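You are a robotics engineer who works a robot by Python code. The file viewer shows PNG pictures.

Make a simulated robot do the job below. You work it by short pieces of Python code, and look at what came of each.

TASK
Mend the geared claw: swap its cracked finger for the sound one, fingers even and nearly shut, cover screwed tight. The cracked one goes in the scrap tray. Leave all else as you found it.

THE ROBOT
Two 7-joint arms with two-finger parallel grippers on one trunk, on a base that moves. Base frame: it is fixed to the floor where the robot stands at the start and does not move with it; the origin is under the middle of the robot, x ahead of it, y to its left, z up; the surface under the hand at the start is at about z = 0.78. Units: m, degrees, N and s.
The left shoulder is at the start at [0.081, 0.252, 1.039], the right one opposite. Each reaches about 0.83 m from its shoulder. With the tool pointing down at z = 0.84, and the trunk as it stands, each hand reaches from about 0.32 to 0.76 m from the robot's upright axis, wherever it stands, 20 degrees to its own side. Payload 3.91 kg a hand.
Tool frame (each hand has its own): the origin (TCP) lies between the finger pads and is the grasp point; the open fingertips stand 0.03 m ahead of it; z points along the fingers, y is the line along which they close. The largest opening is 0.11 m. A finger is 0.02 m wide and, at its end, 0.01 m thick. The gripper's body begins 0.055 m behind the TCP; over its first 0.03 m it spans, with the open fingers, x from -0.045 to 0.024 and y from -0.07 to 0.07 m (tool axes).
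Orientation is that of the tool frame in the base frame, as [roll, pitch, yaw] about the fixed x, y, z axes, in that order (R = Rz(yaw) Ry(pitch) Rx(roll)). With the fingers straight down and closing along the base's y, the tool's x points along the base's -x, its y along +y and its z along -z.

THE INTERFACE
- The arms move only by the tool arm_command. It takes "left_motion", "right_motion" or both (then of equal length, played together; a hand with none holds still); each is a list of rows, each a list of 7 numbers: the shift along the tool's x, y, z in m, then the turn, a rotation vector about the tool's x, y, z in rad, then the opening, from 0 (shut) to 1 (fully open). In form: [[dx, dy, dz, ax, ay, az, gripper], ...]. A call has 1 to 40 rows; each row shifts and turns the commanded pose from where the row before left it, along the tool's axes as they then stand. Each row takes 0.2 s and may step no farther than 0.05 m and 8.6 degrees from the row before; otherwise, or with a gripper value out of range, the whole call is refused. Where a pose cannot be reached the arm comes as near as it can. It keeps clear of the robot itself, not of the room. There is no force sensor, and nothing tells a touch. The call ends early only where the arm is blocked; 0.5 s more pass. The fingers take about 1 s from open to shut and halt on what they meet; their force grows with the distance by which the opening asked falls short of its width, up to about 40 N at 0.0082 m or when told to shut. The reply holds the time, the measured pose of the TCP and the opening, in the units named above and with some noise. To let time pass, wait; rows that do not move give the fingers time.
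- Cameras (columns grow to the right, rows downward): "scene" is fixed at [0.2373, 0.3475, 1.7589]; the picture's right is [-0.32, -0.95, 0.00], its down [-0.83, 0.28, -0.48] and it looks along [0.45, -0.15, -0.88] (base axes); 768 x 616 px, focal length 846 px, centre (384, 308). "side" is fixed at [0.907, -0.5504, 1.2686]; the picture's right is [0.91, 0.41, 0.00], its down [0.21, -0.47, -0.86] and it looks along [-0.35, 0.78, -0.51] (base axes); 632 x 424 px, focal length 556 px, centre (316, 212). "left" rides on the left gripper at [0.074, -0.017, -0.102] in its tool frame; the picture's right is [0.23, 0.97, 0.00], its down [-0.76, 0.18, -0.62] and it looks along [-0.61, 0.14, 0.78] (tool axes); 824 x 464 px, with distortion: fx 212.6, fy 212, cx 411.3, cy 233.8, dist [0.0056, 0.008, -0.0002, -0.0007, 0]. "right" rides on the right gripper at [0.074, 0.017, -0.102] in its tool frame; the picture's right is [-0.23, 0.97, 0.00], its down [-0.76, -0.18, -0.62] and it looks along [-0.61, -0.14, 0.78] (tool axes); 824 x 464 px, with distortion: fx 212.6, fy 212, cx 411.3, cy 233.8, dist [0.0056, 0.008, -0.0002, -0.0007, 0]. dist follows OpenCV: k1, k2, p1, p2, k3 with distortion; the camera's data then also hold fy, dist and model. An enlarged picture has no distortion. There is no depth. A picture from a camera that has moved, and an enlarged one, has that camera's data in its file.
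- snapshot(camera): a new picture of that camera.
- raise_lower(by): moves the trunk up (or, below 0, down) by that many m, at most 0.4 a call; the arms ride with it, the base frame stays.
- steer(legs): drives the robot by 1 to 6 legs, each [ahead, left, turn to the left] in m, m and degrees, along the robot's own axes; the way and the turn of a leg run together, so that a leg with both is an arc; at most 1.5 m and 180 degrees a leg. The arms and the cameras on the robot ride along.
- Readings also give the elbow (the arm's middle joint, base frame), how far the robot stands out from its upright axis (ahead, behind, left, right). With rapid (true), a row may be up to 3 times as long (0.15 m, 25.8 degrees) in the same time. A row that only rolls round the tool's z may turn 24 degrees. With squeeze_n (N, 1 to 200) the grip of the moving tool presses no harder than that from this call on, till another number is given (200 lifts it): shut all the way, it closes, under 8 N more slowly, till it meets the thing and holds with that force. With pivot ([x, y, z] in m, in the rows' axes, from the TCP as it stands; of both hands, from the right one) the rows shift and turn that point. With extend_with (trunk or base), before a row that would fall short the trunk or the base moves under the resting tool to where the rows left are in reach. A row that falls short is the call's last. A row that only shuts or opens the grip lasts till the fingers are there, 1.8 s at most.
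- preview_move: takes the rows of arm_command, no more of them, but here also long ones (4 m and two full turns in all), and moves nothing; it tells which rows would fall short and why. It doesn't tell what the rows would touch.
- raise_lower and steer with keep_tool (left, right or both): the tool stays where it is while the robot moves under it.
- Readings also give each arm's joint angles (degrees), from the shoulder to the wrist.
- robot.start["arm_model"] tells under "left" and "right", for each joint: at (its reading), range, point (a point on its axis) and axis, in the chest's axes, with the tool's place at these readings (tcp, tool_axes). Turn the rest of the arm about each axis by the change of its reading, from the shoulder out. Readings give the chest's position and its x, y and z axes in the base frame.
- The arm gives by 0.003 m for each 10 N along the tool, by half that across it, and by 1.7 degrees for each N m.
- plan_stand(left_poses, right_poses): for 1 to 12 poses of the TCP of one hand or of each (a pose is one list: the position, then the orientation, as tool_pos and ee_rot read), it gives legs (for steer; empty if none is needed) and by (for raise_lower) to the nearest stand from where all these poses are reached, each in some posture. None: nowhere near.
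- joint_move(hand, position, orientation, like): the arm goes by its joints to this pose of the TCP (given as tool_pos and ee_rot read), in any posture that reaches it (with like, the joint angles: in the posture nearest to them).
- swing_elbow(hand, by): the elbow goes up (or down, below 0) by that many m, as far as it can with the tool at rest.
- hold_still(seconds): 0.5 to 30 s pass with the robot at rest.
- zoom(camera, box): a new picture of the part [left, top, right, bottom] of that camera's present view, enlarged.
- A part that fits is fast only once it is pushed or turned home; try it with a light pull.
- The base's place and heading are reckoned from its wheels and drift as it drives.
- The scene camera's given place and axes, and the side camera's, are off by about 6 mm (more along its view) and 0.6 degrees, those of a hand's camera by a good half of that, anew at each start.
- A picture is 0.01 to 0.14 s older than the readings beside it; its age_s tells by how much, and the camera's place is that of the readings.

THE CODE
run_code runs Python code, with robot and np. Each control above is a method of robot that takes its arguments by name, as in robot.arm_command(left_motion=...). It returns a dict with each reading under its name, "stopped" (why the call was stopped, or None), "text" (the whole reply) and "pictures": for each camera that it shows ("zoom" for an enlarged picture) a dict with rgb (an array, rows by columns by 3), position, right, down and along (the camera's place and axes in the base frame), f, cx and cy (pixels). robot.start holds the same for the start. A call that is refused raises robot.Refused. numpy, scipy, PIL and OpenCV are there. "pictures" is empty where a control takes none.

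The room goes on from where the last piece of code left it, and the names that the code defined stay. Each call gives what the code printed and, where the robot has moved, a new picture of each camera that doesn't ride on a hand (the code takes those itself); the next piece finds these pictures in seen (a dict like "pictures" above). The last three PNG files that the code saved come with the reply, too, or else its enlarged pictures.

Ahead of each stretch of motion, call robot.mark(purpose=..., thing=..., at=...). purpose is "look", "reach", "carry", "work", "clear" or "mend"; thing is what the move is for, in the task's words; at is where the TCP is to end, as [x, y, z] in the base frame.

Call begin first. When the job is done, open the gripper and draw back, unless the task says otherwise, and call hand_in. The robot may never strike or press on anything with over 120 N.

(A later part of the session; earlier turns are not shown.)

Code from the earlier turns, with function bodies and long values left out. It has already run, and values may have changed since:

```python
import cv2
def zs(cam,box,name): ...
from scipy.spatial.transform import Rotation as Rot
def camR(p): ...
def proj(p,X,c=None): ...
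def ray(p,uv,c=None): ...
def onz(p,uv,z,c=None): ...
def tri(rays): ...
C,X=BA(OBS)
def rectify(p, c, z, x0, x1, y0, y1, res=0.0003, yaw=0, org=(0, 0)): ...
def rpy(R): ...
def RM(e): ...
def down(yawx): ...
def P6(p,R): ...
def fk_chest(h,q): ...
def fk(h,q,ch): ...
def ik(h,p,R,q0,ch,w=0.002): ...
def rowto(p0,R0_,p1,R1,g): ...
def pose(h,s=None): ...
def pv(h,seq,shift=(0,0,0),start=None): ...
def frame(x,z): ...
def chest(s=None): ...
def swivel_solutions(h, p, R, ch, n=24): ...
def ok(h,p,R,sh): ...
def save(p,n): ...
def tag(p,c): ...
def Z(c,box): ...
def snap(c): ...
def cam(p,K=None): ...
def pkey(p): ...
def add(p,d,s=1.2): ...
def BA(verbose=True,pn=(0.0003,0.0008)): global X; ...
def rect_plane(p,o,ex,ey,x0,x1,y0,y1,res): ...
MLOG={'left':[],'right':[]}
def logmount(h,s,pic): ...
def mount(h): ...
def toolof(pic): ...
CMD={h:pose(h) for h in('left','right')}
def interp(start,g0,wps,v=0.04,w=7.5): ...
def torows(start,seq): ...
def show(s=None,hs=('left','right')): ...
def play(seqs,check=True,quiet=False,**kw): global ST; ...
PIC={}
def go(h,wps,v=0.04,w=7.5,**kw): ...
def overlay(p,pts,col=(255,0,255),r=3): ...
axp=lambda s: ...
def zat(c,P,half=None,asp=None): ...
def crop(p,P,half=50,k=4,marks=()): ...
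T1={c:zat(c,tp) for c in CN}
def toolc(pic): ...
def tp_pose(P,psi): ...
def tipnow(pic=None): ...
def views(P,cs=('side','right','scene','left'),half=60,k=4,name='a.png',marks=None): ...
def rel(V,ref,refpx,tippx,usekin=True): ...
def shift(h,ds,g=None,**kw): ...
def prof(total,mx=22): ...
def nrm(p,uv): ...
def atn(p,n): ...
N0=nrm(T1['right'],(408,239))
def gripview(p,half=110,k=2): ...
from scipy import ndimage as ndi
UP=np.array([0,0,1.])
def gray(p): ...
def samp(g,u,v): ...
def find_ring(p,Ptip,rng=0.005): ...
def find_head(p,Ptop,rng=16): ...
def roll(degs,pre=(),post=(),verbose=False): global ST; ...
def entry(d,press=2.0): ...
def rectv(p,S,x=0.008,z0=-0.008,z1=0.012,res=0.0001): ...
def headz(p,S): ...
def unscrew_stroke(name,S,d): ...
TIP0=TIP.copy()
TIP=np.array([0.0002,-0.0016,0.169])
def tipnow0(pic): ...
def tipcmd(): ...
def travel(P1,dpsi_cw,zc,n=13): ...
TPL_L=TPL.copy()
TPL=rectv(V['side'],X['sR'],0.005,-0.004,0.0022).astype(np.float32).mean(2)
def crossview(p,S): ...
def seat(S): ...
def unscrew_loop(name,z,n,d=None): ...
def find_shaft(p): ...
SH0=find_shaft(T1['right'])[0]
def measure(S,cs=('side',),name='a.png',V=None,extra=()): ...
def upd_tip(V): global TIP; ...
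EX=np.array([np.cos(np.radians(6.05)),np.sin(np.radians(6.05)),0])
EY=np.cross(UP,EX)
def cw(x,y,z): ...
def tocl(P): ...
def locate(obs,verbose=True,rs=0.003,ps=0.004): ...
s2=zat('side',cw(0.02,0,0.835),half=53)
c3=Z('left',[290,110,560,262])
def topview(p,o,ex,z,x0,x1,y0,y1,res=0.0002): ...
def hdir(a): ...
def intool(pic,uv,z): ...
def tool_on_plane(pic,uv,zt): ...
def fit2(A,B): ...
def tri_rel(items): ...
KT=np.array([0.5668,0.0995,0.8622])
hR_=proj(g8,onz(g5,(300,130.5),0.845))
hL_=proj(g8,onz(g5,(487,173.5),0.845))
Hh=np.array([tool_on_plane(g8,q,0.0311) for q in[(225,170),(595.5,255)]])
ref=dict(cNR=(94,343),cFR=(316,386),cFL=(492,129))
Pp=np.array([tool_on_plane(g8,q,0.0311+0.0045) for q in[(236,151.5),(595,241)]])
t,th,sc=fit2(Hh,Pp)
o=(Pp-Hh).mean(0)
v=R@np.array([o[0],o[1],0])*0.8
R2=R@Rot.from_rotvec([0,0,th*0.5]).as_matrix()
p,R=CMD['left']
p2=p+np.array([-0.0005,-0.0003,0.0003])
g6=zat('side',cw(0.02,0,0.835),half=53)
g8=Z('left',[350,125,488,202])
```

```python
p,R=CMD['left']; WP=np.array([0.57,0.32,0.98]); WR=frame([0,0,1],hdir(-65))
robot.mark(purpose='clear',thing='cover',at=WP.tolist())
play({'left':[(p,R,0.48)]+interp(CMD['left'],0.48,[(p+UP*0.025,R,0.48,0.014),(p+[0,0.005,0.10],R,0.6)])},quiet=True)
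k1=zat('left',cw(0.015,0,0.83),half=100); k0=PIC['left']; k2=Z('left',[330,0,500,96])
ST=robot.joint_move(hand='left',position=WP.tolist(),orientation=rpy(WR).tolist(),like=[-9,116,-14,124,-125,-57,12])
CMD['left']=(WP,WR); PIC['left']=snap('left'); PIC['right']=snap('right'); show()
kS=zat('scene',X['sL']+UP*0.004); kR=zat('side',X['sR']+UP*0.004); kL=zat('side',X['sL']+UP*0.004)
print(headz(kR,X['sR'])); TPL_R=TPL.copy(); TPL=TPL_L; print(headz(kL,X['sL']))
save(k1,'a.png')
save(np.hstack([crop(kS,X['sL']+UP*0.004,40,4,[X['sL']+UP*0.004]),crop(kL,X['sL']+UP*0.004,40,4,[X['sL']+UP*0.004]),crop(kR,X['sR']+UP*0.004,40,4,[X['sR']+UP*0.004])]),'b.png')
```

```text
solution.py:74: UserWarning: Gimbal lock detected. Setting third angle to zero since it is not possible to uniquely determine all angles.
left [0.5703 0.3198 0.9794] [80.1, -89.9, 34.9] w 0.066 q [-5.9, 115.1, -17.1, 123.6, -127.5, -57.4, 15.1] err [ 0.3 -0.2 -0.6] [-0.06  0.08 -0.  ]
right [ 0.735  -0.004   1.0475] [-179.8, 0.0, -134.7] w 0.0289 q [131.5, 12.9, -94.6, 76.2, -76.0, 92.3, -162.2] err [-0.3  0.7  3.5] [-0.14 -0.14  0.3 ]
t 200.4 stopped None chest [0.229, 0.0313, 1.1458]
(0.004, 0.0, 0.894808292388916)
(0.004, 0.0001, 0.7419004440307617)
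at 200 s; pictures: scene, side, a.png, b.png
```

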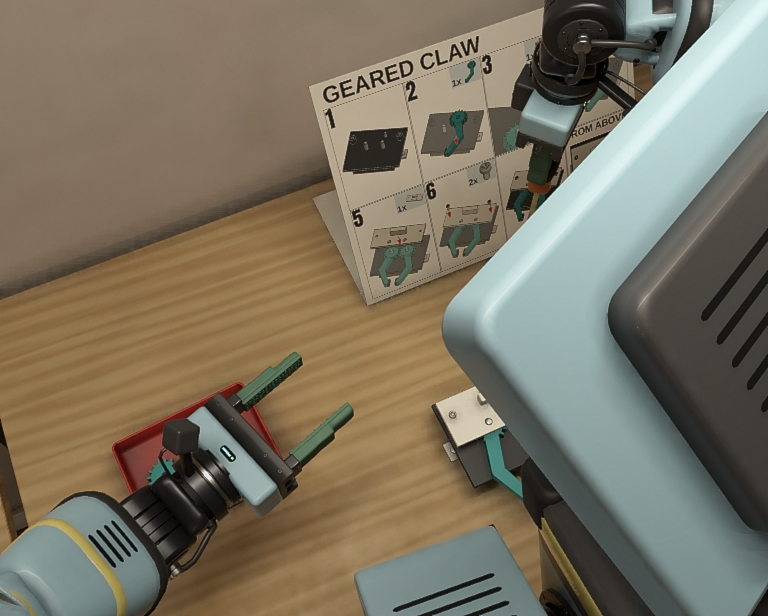

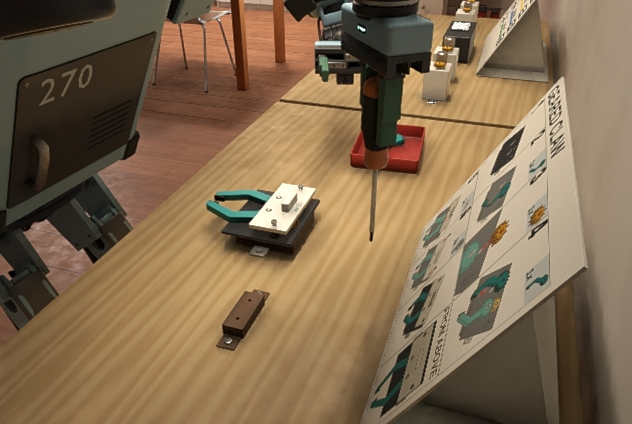

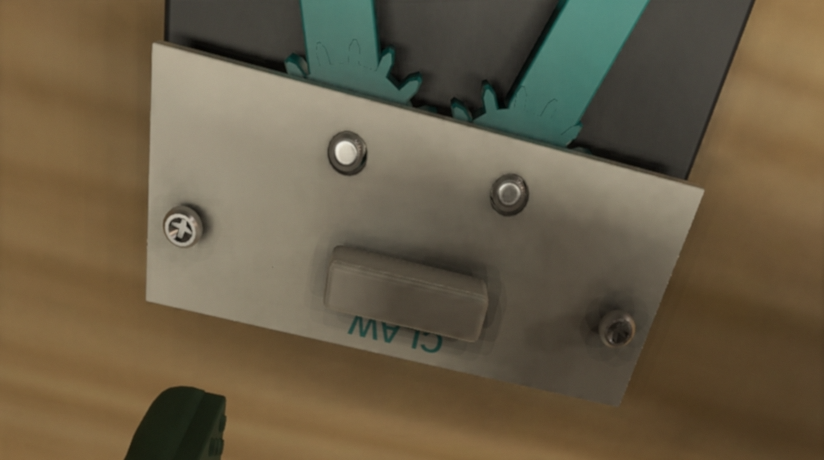

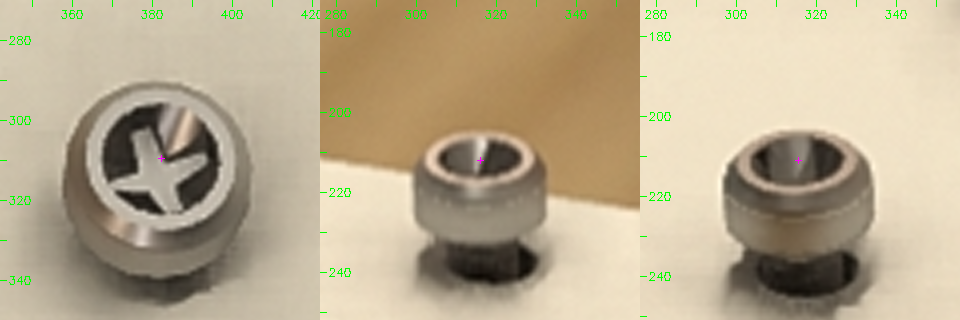

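```python
pl,Rl=locate([(k1,[(X['pR'],(346.5,153.5)),(X['pL'],(509.5,194.5))])])
def crossview(p,S):
    im=rect_plane(p,S-UP*0.003,np.array([0,-1.,0]),np.array([1.,0,0]),-0.007,0.007,-0.007,0.007,0.00004)
    cv2.line(im,(175,0),(175,25),(255,0,255),1);cv2.line(im,(175,325),(175,350),(255,0,255),1);cv2.line(im,(0,175),(25,175),(255,0,255),1);cv2.line(im,(325,175),(350,175),(255,0,255),1); return im
save(np.hstack([crossview(kS,X['sL']+UP*0.004),crossview(k1,X['sL']+UP*0.004),crossview(k1,X['sR']+UP*0.004)]),'a.png')
```

```text
pose fix mm [-1.21 -1.68 -1.52] deg [-0.01  0.01 -0.  ] res [ 0.1 -0.  -0.1 -0. ]
at 200 s; pictures: a.png
```

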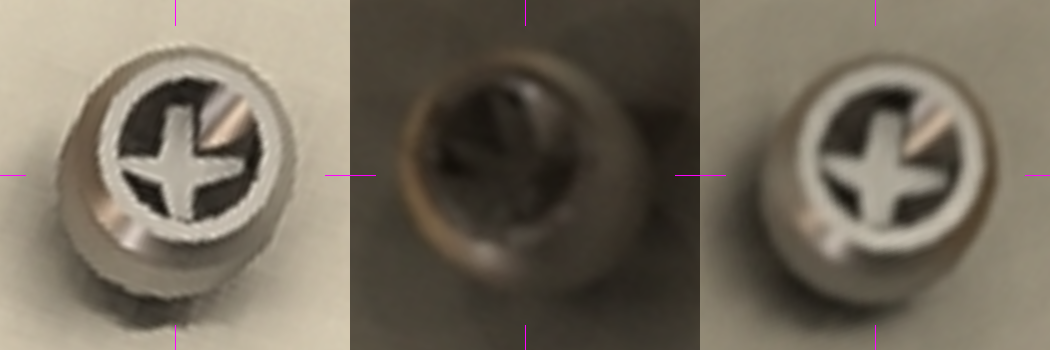

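```python
SR4=X['sR']+UP*0.004
P1=np.array([0.5732,0.0418,0.8374+0.0035]); Rn=down(258)
robot.mark(purpose='reach',thing='right cover screw',at=(P1+[0,0,0.169]).tolist())
go('right',[(P1+[0.025,-0.007,0.018]-down(254)@TIP,down(254),0),(P1+[0.003,0,0.008]-Rn@TIP,Rn,0,0.02),(P1-Rn@TIP,Rn,0,0.006)])
d,e,V=measure(SR4,('side',),extra=('left',))
save(np.hstack([crop(V[c],SR4+UP*0.005,45,4,[SR4]) for c in V]),'b.png')
```

```text
right [0.5715 0.0412 1.0114] [179.9, 0.1, -102.1] w 0.0289 q [129.5, 13.4, -92.3, 108.9, -77.7, 86.6, -162.9] err [-1.8 -1.   1.5] [ 0.12  0.08 -0.1 ]
t 202.3 stopped None chest [0.2289, 0.0318, 1.1481]
tip-screw mm [0.29 0.3  2.88] res px [ 1.9 -0.7 -0.8  3. ] shaft px [ 9.25 -4.75] scores [1.43] 0.072 kin [ 1.8 -1.2  5.7]
at 202 s; pictures: scene, side, a.png, b.png
```

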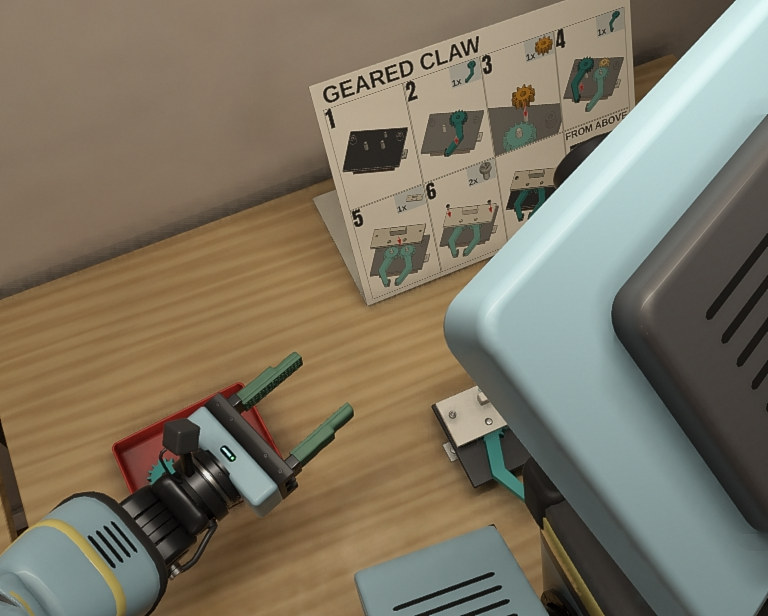

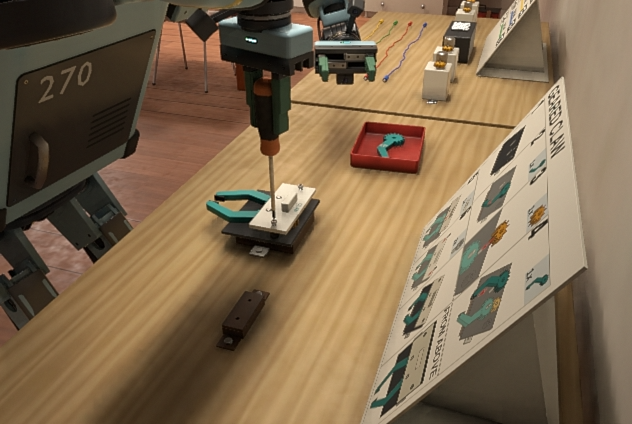

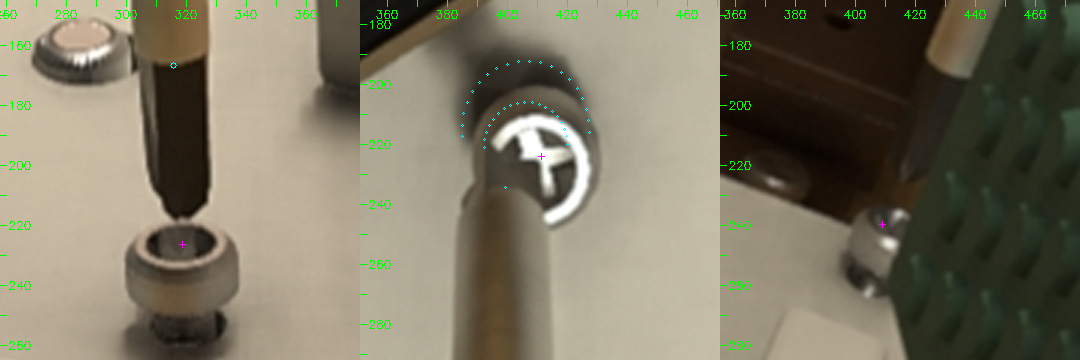

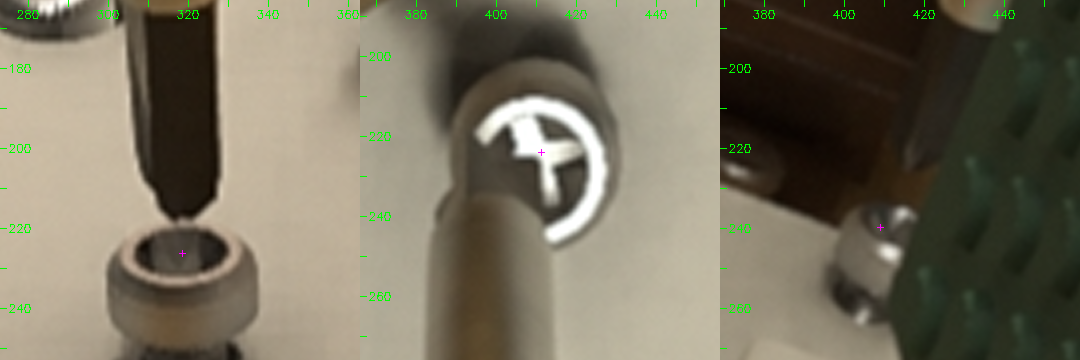

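```python
def find_head(p,Ptop,rng=18):
    g=ndi.gaussian_filter(gray(p),0.6); c=cam(p)[1]; h=c-Ptop; h[2]=0; h/=np.linalg.norm(h); ex=np.cross(UP,h)
    B=Ptop-UP*0.0042; th=np.radians(np.arange(-140,141,5)); D=np.cos(th)[:,None]*h+np.sin(th)[:,None]*ex
    a=proj(p,Ptop+D*0.00255); m=proj(p,Ptop+D*0.00325); b=proj(p,Ptop+D*0.00395); u0=proj(p,B); best=None
    dv=np.arange(-rng,rng+.1,0.5)[:,None]
    for du in np.arange(-rng,rng+.1,0.5):
        A,M,Bq=[samp(g,q[:,0]+du+0*dv,q[:,1]+dv) for q in(a,m,b)]
        s=np.clip(np.minimum(M-A,M-Bq)/(M+20),-0.03,0.4).mean(1)+0.3*np.clip((M-A)/(M+20),-0.05,0.3).mean(1); i=np.argmax(s)
        if best is None or s[i]>best[0]: best=(s[i],du,dv[i,0])
    return u0+best[1:],best[0],m+best[1:]
d,e,V=measure(SR4,('side',),V=V)
```

```text
tip-screw mm [ 0.71 -1.04  3.61] res px [ 0.6 -0.2 -0.3  1. ] shaft px [ 9.25 -4.75] scores [1.43] 0.296 kin [ 1.8 -1.2  5.7]
at 202 s; pictures: a.png
```

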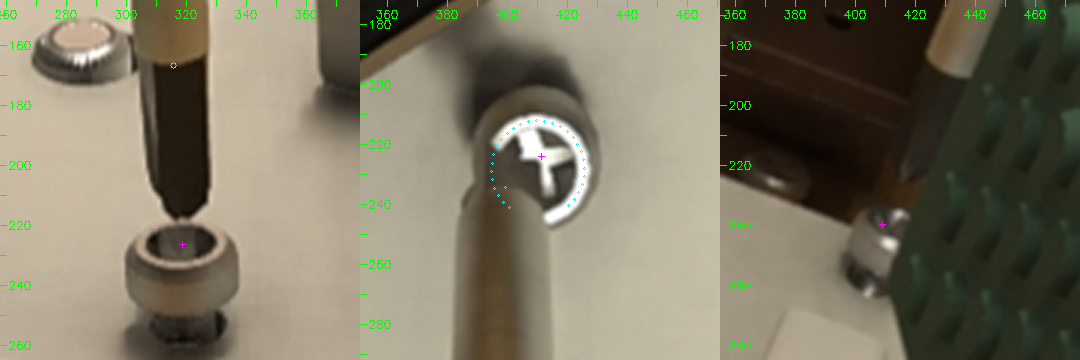

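```python
Rc,tc=cam(T1['right']); TIPC=Rc.T@(X['tT1']-tc)
print('mount',mount('right')[0],len(MLOG['right']))
pr,Rr=toolc(T1['right']); TIP0n=Rr.T@(X['tT1']-pr); print(TIP0n,TIP0,TIP)
def tipnow0(pic): Rc,tc=cam(pic); return tc+Rc@TIPC
d,e,V=measure(SR4,('side',),V=V)
```

```text
mount [ 0.0748  0.0173 -0.102 ] 56
[ 0.0007 -0.002   0.1686] [-0.0007 -0.0016  0.169 ] [ 0.0004 -0.      0.169 ]
tip-screw mm [ 1.08 -2.11  4.26] res px [-0.3  0.1  0.1 -0.4] shaft px [ 9.25 -4.75] scores [1.43] 0.296 kin [ 1.8 -1.2  5.7]
at 202 s; pictures: a.png
```

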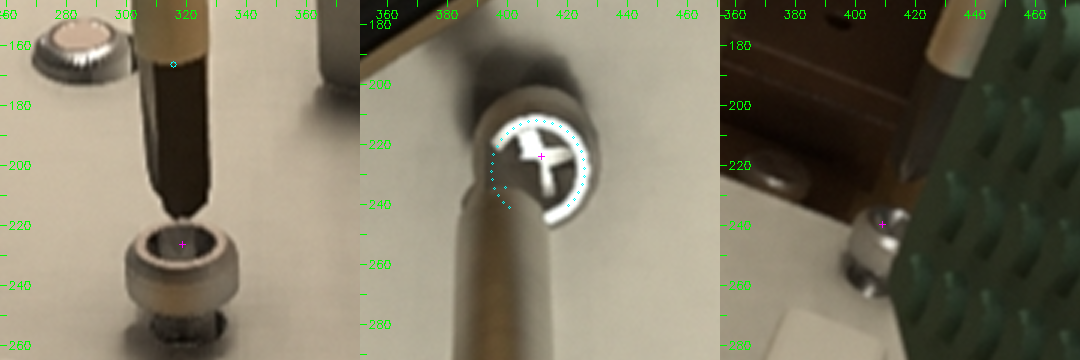

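```python
def upd_tip(V):
    global TIP
    sh=find_shaft(V['right'])[0]-SH0
    TIP=np.array([0.0007,-0.002,0.169])+sh[0]*0.000215*np.array([-0.23,0.97,0])-sh[1]*0.0002*np.array([0.97,0.23,0])
upd_tip(V); print(TIP); TPL=TPL_R
robot.mark(purpose='work',thing='right cover screw',at=(X['sR']+[0,0,0.168]).tolist())
roll([],pre=[(-d[0]*1000,-d[1]*1000,-1.2),1.8])
d,e,V=measure(SR4,('side',))
if e<2 and np.linalg.norm(d[:2])<0.0015:
    roll([],pre=entry(d,2.0))
    dep,lat,m1=seat(SR4)
    if dep>2.2:
        roll(prof(270,20)); dep,lat,m2=seat(SR4-UP*0.0006)
        roll([],pre=[-4,-4.5]); m3=zat('side',X['sR']+UP*0.004); zR_,lat,s=headz(m3,X['sR']); print(zR_,lat,s)
        save(np.hstack([crop(s_,X['sR']+UP*0.007,45,3,[SR4]) for s_ in(m1,m2,m3)]),'b.png')
```

```text
[0.0012 0.0001 0.169 ]
t 203.1 tip kin [0.5721 0.0446 0.8398] psi -102.0 cmd [0.5718 0.0432 0.8379] q [129.3, 12.7, -92.4, 108.4, -77.9, 86.4, -162.7] w 0.0289 chest z 1.1481
tip-screw mm [0.48 1.45 2.27] res px [-0.3  0.1  0.1 -0.4] shaft px [ 9.5 -4.5] scores [1.43] 0.285 kin [0.7 3.7 2.4]
at 203 s; pictures: scene, side, a.png
```

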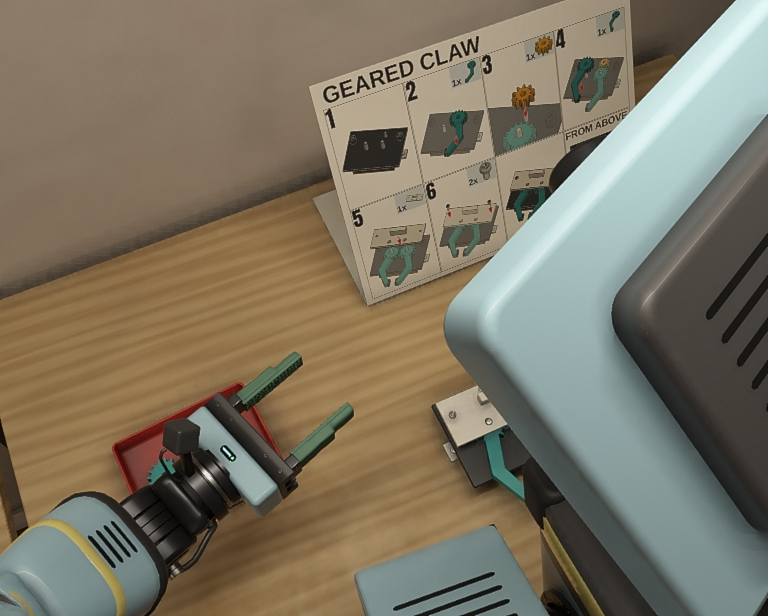

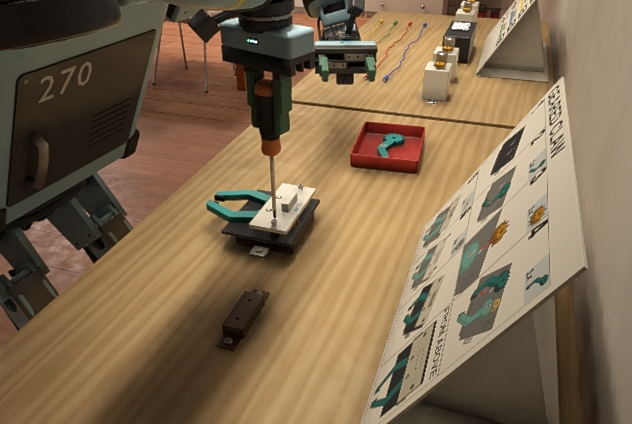

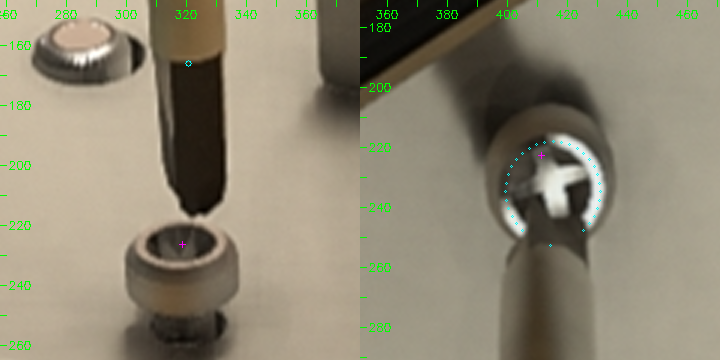

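```python
dd=d.copy(); dd[:2]*=0.75
roll([],pre=entry(dd,2.0))
dep,lat,m1=seat(SR4); ims=[m1]
if dep>2.2:
    roll(prof(270,20)); dep,lat,m2=seat(SR4-UP*0.0006)
    roll([],pre=[-4,-4.5]); m3=zat('side',X['sR']+UP*0.004); zR_,lat,s=headz(m3,X['sR']); print(zR_,lat,s); ims+=[m2,m3]
save(np.hstack([crop(s_,X['sR']+UP*0.007,45,3,[SR4]) for s_ in ims]),'b.png')
```

```text
t 204.1 tip kin [0.5715 0.0424 0.8351] psi -102.2 cmd [0.5715 0.0421 0.8304] q [128.7, 13.1, -92.7, 109.2, -78.7, 85.9, -162.4] w 0.0289 chest z 1.1482
   seat depth mm 2.90 lateral -0.20 score 1.43
t 207.5 tip kin [0.5704 0.0407 0.8344] psi -12.3 cmd [0.5715 0.0421 0.8304] q [152.9, 7.2, -116.5, 109.6, -58.7, 61.4, 98.0] w 0.0289 chest z 1.1478
   seat depth mm 3.00 lateral -0.20 score 1.45
t 208.5 tip kin [0.5702 0.0387 0.8409] psi -12.1 cmd [0.5715 0.0421 0.8389] q [153.5, 7.3, -115.9, 109.5, -58.2, 62.4, 97.7] w 0.0289 chest z 1.1478
0.003399999999999999 0.0 0.9659172892570496
at 209 s; pictures: scene, side, b.png
```

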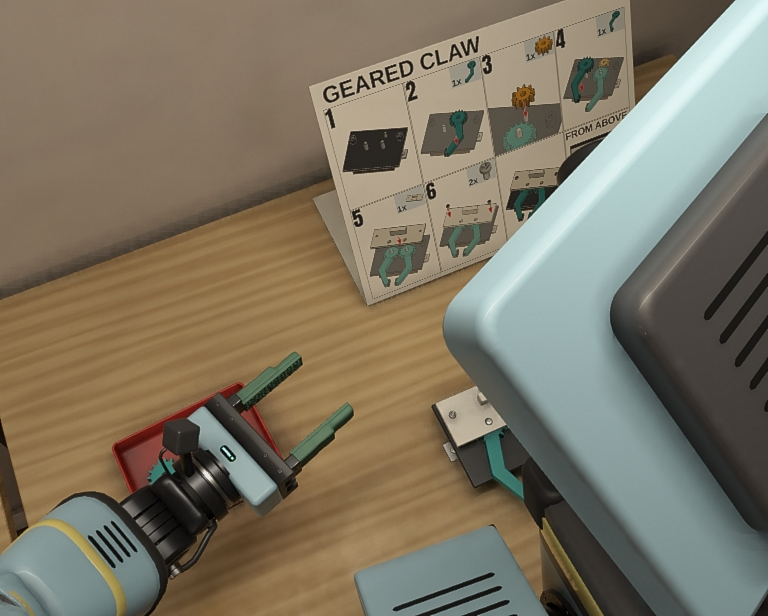

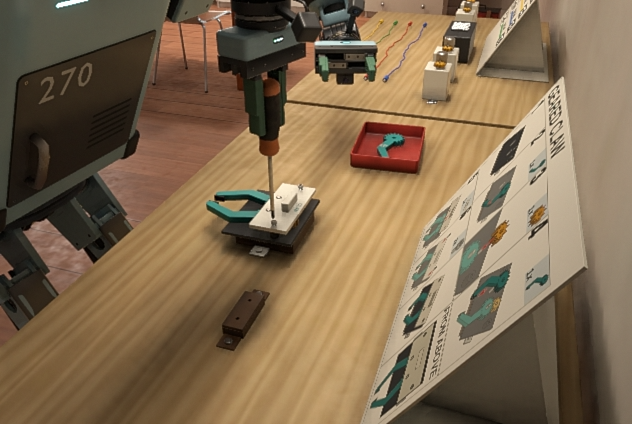

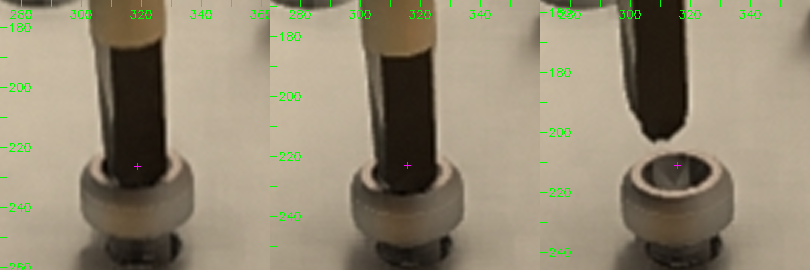

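```python
ZH={'sR':[np.array([0.5718,0.0420])],'sL':[]}
def aim(name,d):
    c=tipcmd()[:2]; z=c-d[:2]; ZH[name].append(z); t=0.5*z+0.5*np.mean(ZH[name],0); return np.r_[c-t,d[2]]
def screw_loop(name,z,n,d=None,press=3.0):
    hist=[]
    for i in range(n):
        if d is None:
            if not roll(prof(-270,23.5)): break
            d,e,V=measure(X[name]+UP*z,('side',))
            if not(e<2.5 and np.linalg.norm(d[:2])<0.004 and d[2]>0.0003): print('check');break
            upd_tip(V)
        if not roll([],pre=entry(aim(name,d),press)): break
        d=None
        dep,lat,p=seat(X[name]+UP*z); hist.append(p)
        if dep<2.0: print('not seated'); break
        if not roll(prof(270,23.5)): break
        dep,lat,p=seat(X[name]+UP*(z-0.0006)); hist.append(p)
        roll([],pre=[-4.5,-4.5])
        m2=zat('side',X[name]+UP*0.004); z1,lat,s=headz(m2,X[name]); hist+=[m2]
        print('head up mm',round(z1*1000,2),'lat',round(lat*1000,2),'ncc',round(s,2))
        dz=z-z1; z=z1
        if s<0.75 or not 0.0004<dz<0.0009 or z<0.00075: break
    if hist: save(np.hstack([crop(s,X[name]+UP*0.007,45,2,[X[name]]) for s in hist[-9:]]),'b.png')
    return z
zR_=screw_loop('sR',zR_,5)
```

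```text
t 211.6 tip kin [0.5716 0.0429 0.8416] psi -102.0 cmd [0.5715 0.0421 0.8389] q [129.0, 13.0, -90.5, 109.0, -78.3, 88.2, -162.1] w 0.0289 chest z 1.1425
tip-screw mm [-0.95 -0.18  1.89] res px [-0.3  0.1  0.1 -0.4] shaft px [10.  -4.5] scores [1.44] 0.271 kin [0.2 2.  4.8]
t 212.5 tip kin [0.571  0.042  0.8345] psi -102.2 cmd [0.5722 0.0423 0.8308] q [128.2, 13.0, -91.0, 109.0, -79.0, 87.7, -162.0] w 0.0289 chest z 1.143
   seat depth mm 3.00 lateral -0.15 score 1.43
t 215.7 tip kin [0.5704 0.0421 0.8343] psi -12.5 cmd [0.5722 0.0423 0.8308] q [150.1, 8.1, -113.4, 109.7, -62.2, 64.6, 101.0] w 0.0289 chest z 1.1473
   seat depth mm 2.90 lateral -0.20 score 1.44
t 216.5 tip kin [0.5716 0.0398 0.8436] psi -12.1 cmd [0.5722 0.0423 0.8398] q [150.7, 8.6, -112.5, 109.5, -61.5, 65.7, 100.2] w 0.0289 chest z 1.1472
head up mm 2.8 lat 0.0 ncc 0.98
t 219.6 tip kin [0.573  0.0423 0.8415] psi -102.0 cmd [0.5722 0.0423 0.8398] q [126.9, 13.1, -89.0, 108.8, -79.7, 89.8, -162.1] w 0.0289 chest z 1.1465
tip-screw mm [ 0.6  -0.04  4.06] res px [-0.  0.  0. -0.] shaft px [10. -5.] scores [1.44] 0.365 kin [1.6 1.4 5.4]
t 220.6 tip kin [0.5718 0.0427 0.8344] psi -102.1 cmd [0.5717 0.0423 0.8296] q [126.1, 13.3, -89.5, 109.5, -80.7, 89.1, -161.6] w 0.0289 chest z 1.1465
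   seat depth mm 3.00 lateral -0.20 score 1.43
t 223.7 tip kin [0.5714 0.0414 0.8332] psi -12.1 cmd [0.5717 0.0423 0.8296] q [147.5, 8.6, -110.8, 109.4, -64.7, 67.7, 102.3] w 0.0289 chest z 1.1461
   seat depth mm 2.70 lateral -0.20 score 1.45
t 224.4 tip kin [0.5708 0.0431 0.8402] psi -12.0 cmd [0.5717 0.0423 0.8386] q [147.9, 9.2, -110.2, 109.3, -64.0, 68.2, 101.6] w 0.0289 chest z 1.1461
head up mm 2.2 lat 0.0 ncc 0.98
t 227.5 tip kin [0.572  0.0416 0.8411] psi -101.9 cmd [0.5717 0.0423 0.8386] q [126.7, 12.7, -88.4, 108.6, -79.8, 90.7, -161.9] w 0.0289 chest z 1.1441
tip-screw mm [ 0.07 -0.72  4.17] res px [-0.2  0.1  0.1 -0.3] shaft px [10. -5.] scores [1.45] 0.374 kin [0.6 0.7 5.5]
t 228.6 tip kin [0.5711 0.0432 0.8328] psi -102.2 cmd [0.5717 0.0427 0.8282] q [125.8, 12.7, -89.0, 108.7, -80.6, 90.1, -161.6] w 0.0289 chest z 1.1442
   seat depth mm 2.90 lateral -0.15 score 1.44
t 232.1 tip kin [0.57   0.0422 0.8336] psi -12.5 cmd [0.5717 0.0427 0.8282] q [144.0, 10.2, -107.6, 109.4, -67.6, 70.9, 103.8] w 0.0289 chest z 1.1464
   seat depth mm 2.80 lateral -0.20 score 1.44
t 232.7 tip kin [0.57   0.0415 0.8371] psi -12.3 cmd [0.5717 0.0427 0.8372] q [144.3, 10.5, -107.0, 109.4, -67.1, 71.3, 103.3] w 0.0289 chest z 1.1464
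head up mm 1.6 lat 0.0 ncc 0.93
t 235.8 tip kin [0.5723 0.043  0.8401] psi -102.2 cmd [0.5717 0.0427 0.8372] q [126.1, 12.7, -87.3, 108.5, -80.2, 91.8, -161.5] w 0.0289 chest z 1.1417
tip-screw mm [0.43 0.23 3.83] res px [-0.3  0.1  0.1 -0.4] shaft px [ 9.75 -5.5 ] scores [1.45] 0.34 kin [0.9 2.1 5.2]
t 236.7 tip kin [0.571  0.042  0.8323] psi -102.3 cmd [0.5715 0.0424 0.8272] q [125.4, 12.5, -87.8, 108.7, -81.0, 91.4, -161.1] w 0.0289 chest z 1.1406
   seat depth mm 2.80 lateral -0.15 score 1.44
t 239.7 tip kin [0.5711 0.0403 0.8312] psi -12.0 cmd [0.5715 0.0424 0.8272] q [144.2, 10.5, -106.6, 109.4, -67.5, 71.9, 103.4] w 0.0289 chest z 1.141
   seat depth mm 2.80 lateral -0.15 score 1.46
t 240.4 tip kin [0.5705 0.0411 0.8373] psi -12.1 cmd [0.5715 0.0424 0.8362] q [144.7, 10.7, -106.1, 109.3, -66.9, 72.4, 103.4] w 0.0289 chest z 1.141
head up mm 1.0 lat 0.0 ncc 0.93
t 243.4 tip kin [0.5716 0.0419 0.8381] psi -102.3 cmd [0.5715 0.0424 0.8362] q [123.2, 12.5, -86.2, 108.9, -82.4, 93.1, -160.8] w 0.0289 chest z 1.1474
tip-screw mm [-0.91  0.12  3.08] res px [-0.3  0.1  0.1 -0.5] shaft px [10.25 -5.5 ] scores [1.44] 0.283 kin [0.2 1.  3.7]
t 244.4 tip kin [0.5709 0.0413 0.8327] psi -102.2 cmd [0.5721 0.0424 0.8269] q [122.6, 12.4, -86.7, 108.8, -83.2, 92.8, -161.0] w 0.0289 chest z 1.1471
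   seat depth mm 2.80 lateral -0.15 score 1.45
t 247.5 tip kin [0.5705 0.0416 0.8314] psi -12.2 cmd [0.5721 0.0424 0.8269] q [135.6, 11.9, -101.1, 109.7, -74.4, 77.4, 106.6] w 0.0289 chest z 1.1528
   seat depth mm 2.80 lateral -0.25 score 1.45
t 248.1 tip kin [0.5716 0.0425 0.8376] psi -12.1 cmd [0.5721 0.0424 0.8359] q [136.2, 12.1, -100.5, 109.7, -73.7, 78.0, 106.3] w 0.0289 chest z 1.1516
head up mm 0.4 lat 0.0 ncc 0.96
at 248 s; pictures: scene, side, a.png, b.png
```

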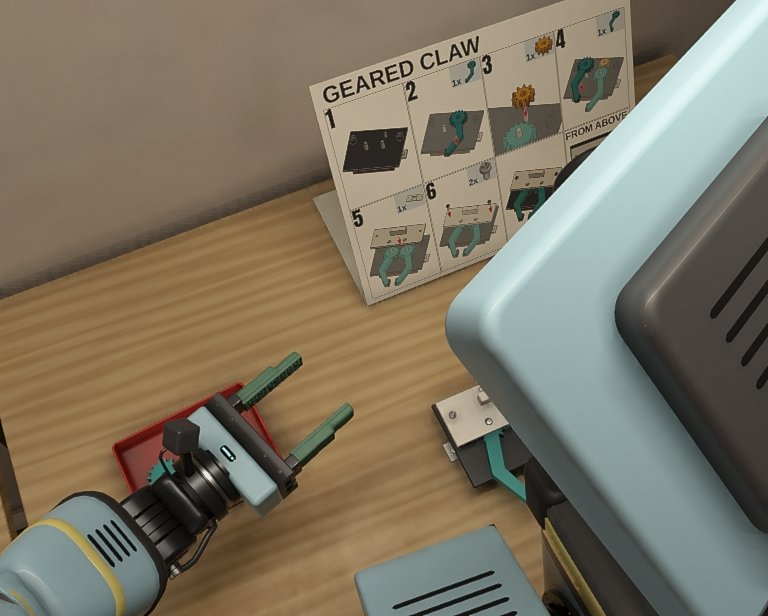

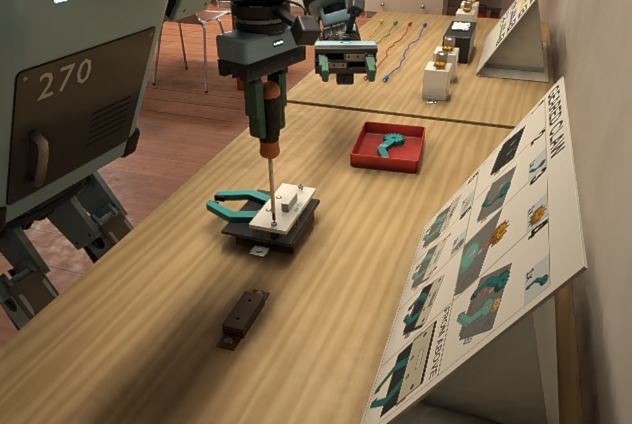

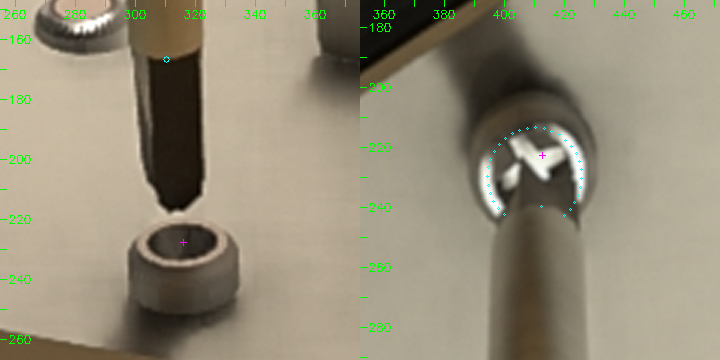

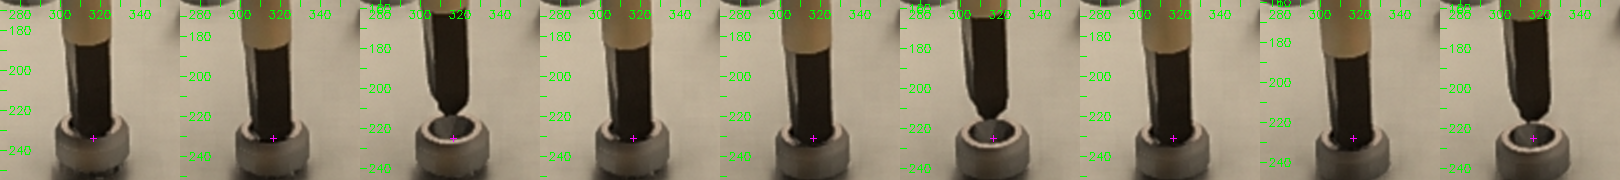

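```python
SL4=X['sL']+UP*0.004; P1=np.array([0.5600,0.1538,0.8374+0.0025]); TPL=TPL_L
robot.mark(purpose='reach',thing='left cover screw',at=(P1+[0,0,0.169]).tolist())
travel(P1,-273.5,0.858)
d,e,V=measure(SL4,('side',),extra=('left','scene'))
```

```text
right [0.5582 0.1559 1.0116] [-179.9, 0.1, -98.5] w 0.0289 q [118.8, -6.7, -84.2, 90.8, -86.9, 95.3, -163.4] err [-2.4  0.9  2.7] [ 0.08 -0.11 -0.  ]
t 251.8 stopped None chest [0.2262, 0.0323, 1.1571]
tip-screw mm [0.13 0.3  3.96] res px [ 0. -0. -0.  0.] shaft px [ 8.   -6.25] scores [1.53] 0.285 kin [1.7 2.5 5.2]
at 252 s; pictures: scene, side, a.png
```

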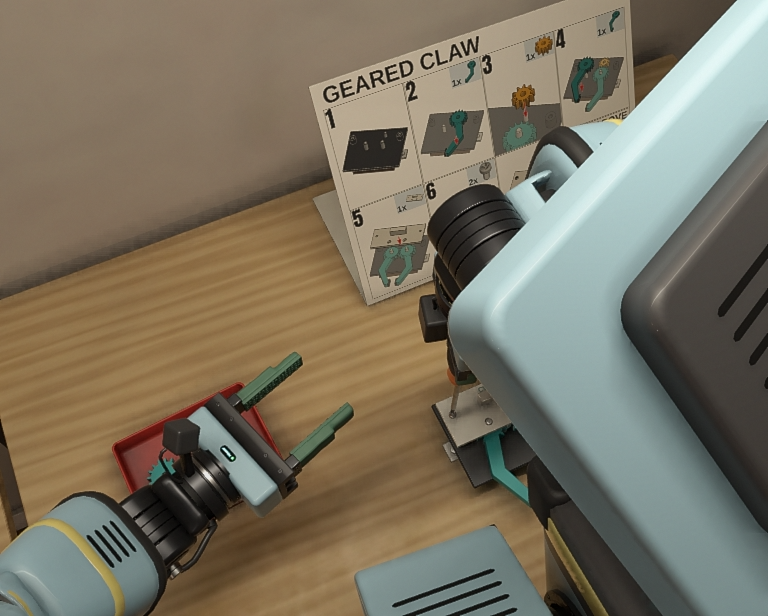

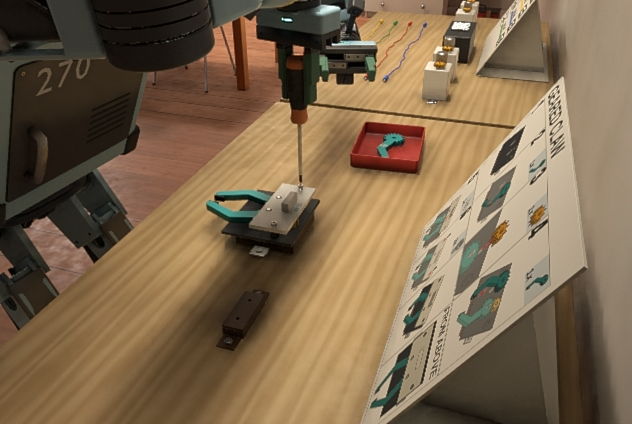

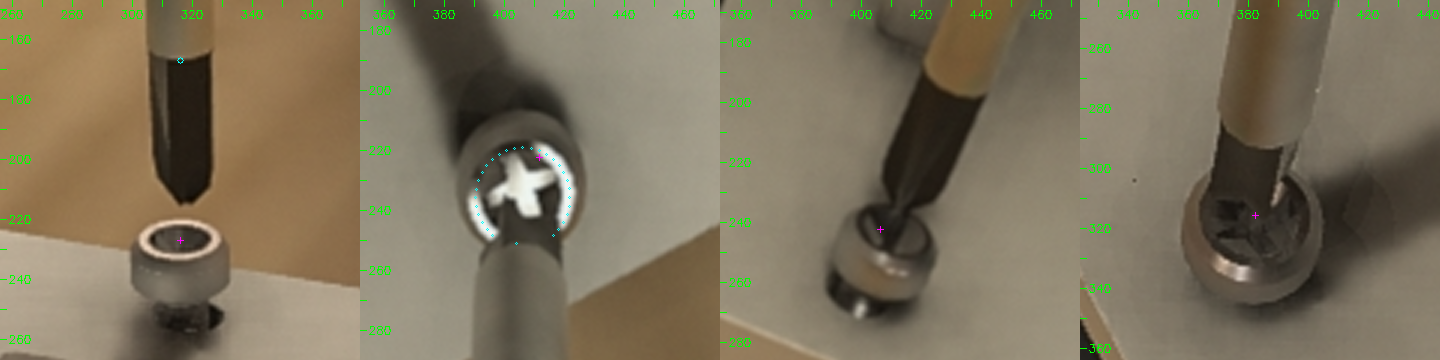

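```python
upd_tip(V)
robot.mark(purpose='work',thing='left cover screw',at=(X['sL']+[0,0,0.168]).tolist())
zL_=screw_loop('sL',0.004,1,d,press=2.0)
if 0.0032<zL_<0.0036: zL_=screw_loop('sL',zL_,5)
```

```text
t 252.9 tip kin [0.5607 0.1539 0.8346] psi -98.9 cmd [0.5603 0.1532 0.8307] q [118.2, -6.3, -84.7, 91.6, -87.6, 94.7, -162.9] w 0.0289 chest z 1.1572
   seat depth mm 2.90 lateral -0.35 score 1.50
t 256.0 tip kin [0.5586 0.1524 0.8356] psi -8.3 cmd [0.5603 0.1532 0.8307] q [123.3, -6.2, -89.9, 91.0, -81.9, 89.1, 105.6] w 0.0289 chest z 1.1587
   seat depth mm 2.80 lateral -0.20 score 1.52
t 256.8 tip kin [0.5605 0.1544 0.8429] psi -8.4 cmd [0.5603 0.1532 0.8397] q [124.2, -6.6, -89.3, 90.7, -81.5, 89.9, 105.9] w 0.0289 chest z 1.1587
head up mm 3.4 lat 0.0 ncc 0.94
t 260.0 tip kin [0.5606 0.154  0.8423] psi -98.5 cmd [0.5603 0.1532 0.8397] q [117.6, -6.7, -83.1, 90.8, -88.0, 96.6, -163.6] w 0.0289 chest z 1.1587
tip-screw mm [ 0.5  -0.93  4.98] res px [ 0.1 -0.  -0.1  0.2] shaft px [ 8.25 -6.25] scores [1.53] 0.37 kin [1.1 1.5 5.5]
t 260.9 tip kin [0.5599 0.1539 0.835 ] psi -98.7 cmd [0.5598 0.1539 0.8286] q [116.9, -6.9, -83.9, 91.0, -88.7, 96.1, -163.2] w 0.0289 chest z 1.1589
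   seat depth mm 2.60 lateral -0.25 score 1.51
t 264.0 tip kin [0.5593 0.1543 0.8342] psi -8.5 cmd [0.5598 0.1539 0.8286] q [120.8, -6.7, -87.5, 91.0, -84.8, 92.2, 106.5] w 0.0289 chest z 1.1585
   seat depth mm 2.80 lateral -0.35 score 1.53
t 264.8 tip kin [0.5587 0.1541 0.8393] psi -8.4 cmd [0.5598 0.1539 0.8376] q [121.2, -6.6, -87.0, 91.1, -84.5, 92.5, 106.6] w 0.0289 chest z 1.1585
head up mm 2.8 lat 0.0 ncc 0.95
t 268.0 tip kin [0.561  0.1542 0.8391] psi -98.5 cmd [0.5598 0.1539 0.8376] q [116.9, -6.9, -83.0, 90.7, -88.7, 96.8, -163.5] w 0.0289 chest z 1.1585
tip-screw mm [0.74 0.62 2.44] res px [-0.1  0.   0.  -0.1] shaft px [ 8.  -6.5] scores [1.5] 0.296 kin [1.5 1.6 2.9]
t 269.2 tip kin [0.5601 0.1528 0.8341] psi -98.6 cmd [0.5594 0.1534 0.8289] q [116.4, -6.6, -83.4, 91.4, -89.3, 96.3, -163.0] w 0.0289 chest z 1.1586
   seat depth mm 2.90 lateral -0.25 score 1.51
t 272.1 tip kin [0.558  0.1528 0.8343] psi -8.3 cmd [0.5594 0.1534 0.8289] q [119.9, -5.9, -86.2, 91.7, -85.7, 92.8, 106.5] w 0.0289 chest z 1.1555
   seat depth mm 2.80 lateral -0.20 score 1.52
t 272.9 tip kin [0.5605 0.1513 0.84  ] psi -8.3 cmd [0.5594 0.1534 0.8379] q [120.6, -6.1, -85.7, 91.6, -85.1, 93.7, 106.5] w 0.0289 chest z 1.1555
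head up mm 2.2 lat 0.0 ncc 0.96
t 275.9 tip kin [0.5591 0.1537 0.8406] psi -98.7 cmd [0.5594 0.1534 0.8379] q [116.9, -6.7, -82.3, 91.2, -88.8, 97.4, -163.0] w 0.0289 chest z 1.1555
tip-screw mm [-1.03 -0.15  3.04] res px [-0.3  0.1  0.2 -0.5] shaft px [10.   -6.25] scores [1.48] 0.272 kin [-0.4  1.1  5. ]
t 276.9 tip kin [0.5603 0.1543 0.8334] psi -98.7 cmd [0.5599 0.1536 0.8287] q [116.4, -7.2, -83.0, 90.3, -89.1, 97.2, -163.6] w 0.0289 chest z 1.1556
   seat depth mm 2.80 lateral -0.05 score 1.50
t 280.0 tip kin [0.5597 0.1526 0.8327] psi -8.6 cmd [0.5599 0.1536 0.8287] q [117.5, -6.8, -84.1, 91.4, -88.3, 96.0, 107.1] w 0.0289 chest z 1.1555
   seat depth mm 2.70 lateral -0.15 score 1.53
t 280.6 tip kin [0.5595 0.1515 0.8408] psi -8.7 cmd [0.5599 0.1536 0.8377] q [118.2, -6.9, -83.5, 91.1, -87.6, 96.5, 107.1] w 0.0289 chest z 1.1555
head up mm 1.6 lat 0.0 ncc 0.97
t 283.6 tip kin [0.5616 0.1531 0.8392] psi -98.6 cmd [0.5599 0.1536 0.8377] q [116.5, -7.1, -82.0, 90.6, -89.3, 98.0, -163.5] w 0.0289 chest z 1.1555
tip-screw mm [0.65 0.3  3.11] res px [-0.5  0.1  0.2 -0.7] shaft px [ 9.75 -6.5 ] scores [1.48] 0.303 kin [2.1 0.5 4.2]
t 284.7 tip kin [0.5587 0.1535 0.8332] psi -98.8 cmd [0.5595 0.1534 0.8284] q [115.8, -6.7, -82.5, 91.2, -89.8, 97.3, -163.2] w 0.0289 chest z 1.1556
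   seat depth mm 2.80 lateral -0.15 score 1.47
t 287.7 tip kin [0.5577 0.1527 0.8321] psi -8.5 cmd [0.5595 0.1534 0.8284] q [116.4, -6.7, -83.1, 91.7, -89.4, 96.8, 107.2] w 0.0289 chest z 1.1555
   seat depth mm 2.80 lateral -0.25 score 1.52
t 288.6 tip kin [0.5576 0.1524 0.8386] psi -8.5 cmd [0.5595 0.1534 0.8374] q [117.0, -6.8, -82.3, 91.5, -88.5, 97.4, 107.2] w 0.0289 chest z 1.1555
head up mm 1.0 lat 0.0 ncc 0.97
t 291.6 tip kin [0.5596 0.1542 0.8386] psi -98.7 cmd [0.5595 0.1534 0.8374] q [116.1, -7.0, -81.8, 91.0, -89.6, 98.1, -163.1] w 0.0289 chest z 1.1555
tip-screw mm [-0.45  0.26  3.17] res px [-0.1  0.   0.1 -0.2] shaft px [10.   -6.75] scores [1.51] 0.278 kin [0.  1.6 4.2]
t 292.5 tip kin [0.559  0.1542 0.8326] psi -98.8 cmd [0.5598 0.1533 0.828 ] q [115.6, -6.8, -82.4, 91.5, -90.3, 97.5, -162.8] w 0.0289 chest z 1.1556
   seat depth mm 2.90 lateral -0.25 score 1.49
t 295.8 tip kin [0.5581 0.1521 0.8322] psi -8.6 cmd [0.5598 0.1533 0.828 ] q [116.1, -6.6, -83.7, 91.6, -89.4, 96.3, 107.1] w 0.0289 chest z 1.1593
   seat depth mm 2.80 lateral -0.20 score 1.51
t 296.6 tip kin [0.5591 0.1534 0.8372] psi -8.6 cmd [0.5598 0.1533 0.837 ] q [116.6, -6.6, -83.1, 91.4, -88.8, 96.8, 106.9] w 0.0289 chest z 1.1592
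head up mm 0.4 lat 0.0 ncc 0.96
at 297 s; pictures: scene, side, a.png, b.png
```

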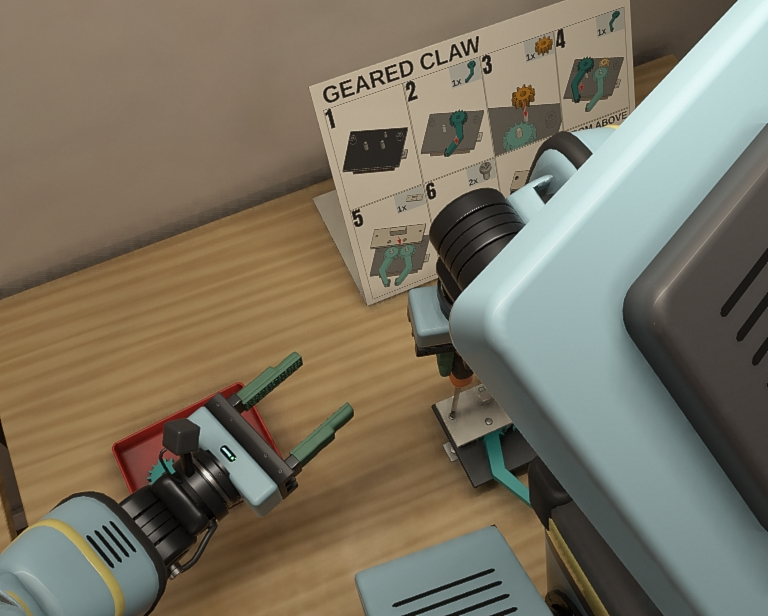

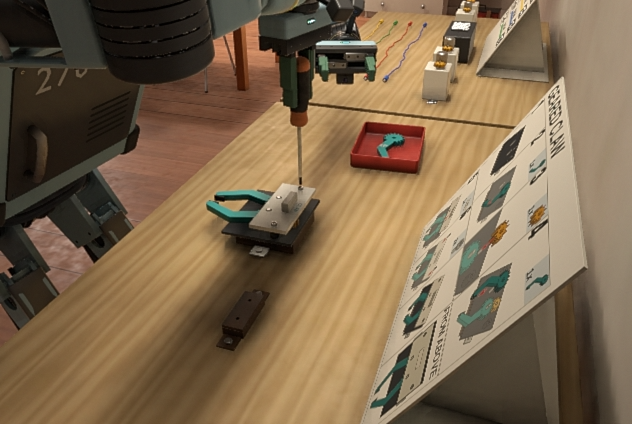

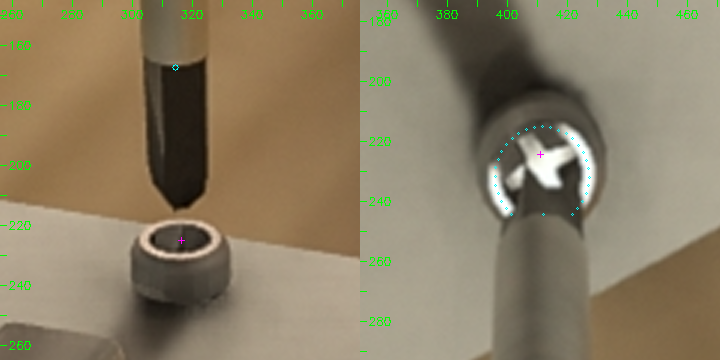

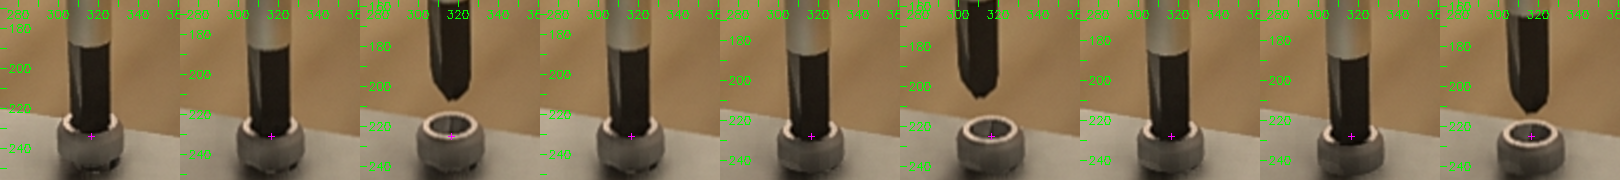

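```python
roll(prof(-270,23.5))
d,e,V=measure(X['sL']+UP*zL_,('side',)); upd_tip(V)
assert e<2.5 and np.linalg.norm(d[:2])<0.004
roll([],pre=entry(aim('sL',d),4.5))
dep,lat,p=seat(X['sL']+UP*zL_)
TL=[]
def tstate(name,extra='scene'):
    dep,lat,p=seat(X[name]); r_=zat('right',X[name]+UP*0.002); x_=zat(extra,X[name]+UP*0.004)
    Rm=pose('right')[1]; lag=np.degrees(Rot.from_matrix(CMD['right'][1].T@Rm).as_rotvec())
    print('   lag deg (tool axes)',lag.round(2),'width',ST['right_gripper_width'],'shaft',find_shaft(r_)[0]-SH0)
    TL.append(np.vstack([crop(p,X[name]+UP*0.006,36,3),crop(r_,np.array(atn(r_,N0))+[8,-12],27,4),crop(x_,X[name]+UP*0.004,36,3)]))
    save(np.hstack(TL[-6:]),'b.png'); return dep
if dep>2.0:
    tstate('sL'); roll(prof(165,22)); tstate('sL'); roll([7,8]); tstate('sL')
```

```text
t 299.7 tip kin [0.5597 0.1535 0.8391] psi -98.6 cmd [0.5598 0.1533 0.837 ] q [115.9, -6.7, -82.3, 91.2, -89.6, 97.7, -163.2] w 0.0289 chest z 1.1592
tip-screw mm [-0.31 -1.15  3.81] res px [-0.3  0.1  0.1 -0.4] shaft px [10.   -6.75] scores [1.51] 0.375 kin [0.2 1.  5.3]
t 300.8 tip kin [0.5585 0.1539 0.8324] psi -98.6 cmd [0.56   0.154  0.8255] q [115.2, -6.9, -83.0, 91.0, -90.3, 97.1, -163.3] w 0.0289 chest z 1.1594
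   seat depth mm 2.80 lateral -0.20 score 1.48
   seat depth mm 2.40 lateral -0.15 score 1.47
   lag deg (tool axes) [ 0.1 -0.1  0.3] width 0.0289 shaft [ 9.75 -6.75]
t 303.1 tip kin [0.5596 0.1523 0.8317] psi 96.6 cmd [0.56   0.154  0.8255] q [114.9, -7.0, -82.3, 91.5, -91.0, 98.4, 1.9] w 0.0289 chest z 1.1569
   seat depth mm 2.60 lateral -0.15 score 1.70
   lag deg (tool axes) [-0.5 -0.5 -0.1] width 0.0289 shaft [11.25 -6.75]
t 303.8 tip kin [0.5592 0.1524 0.8318] psi 81.6 cmd [0.56   0.154  0.8255] q [114.7, -6.7, -82.0, 91.7, -90.9, 98.3, 16.7] w 0.0289 chest z 1.1569
   seat depth mm 2.70 lateral -0.20 score 1.49
   lag deg (tool axes) [-0.2 -0.2 -0.1] width 0.0289 shaft [12.25 -6.5 ]
at 304 s; pictures: scene, side, a.png, b.png
```

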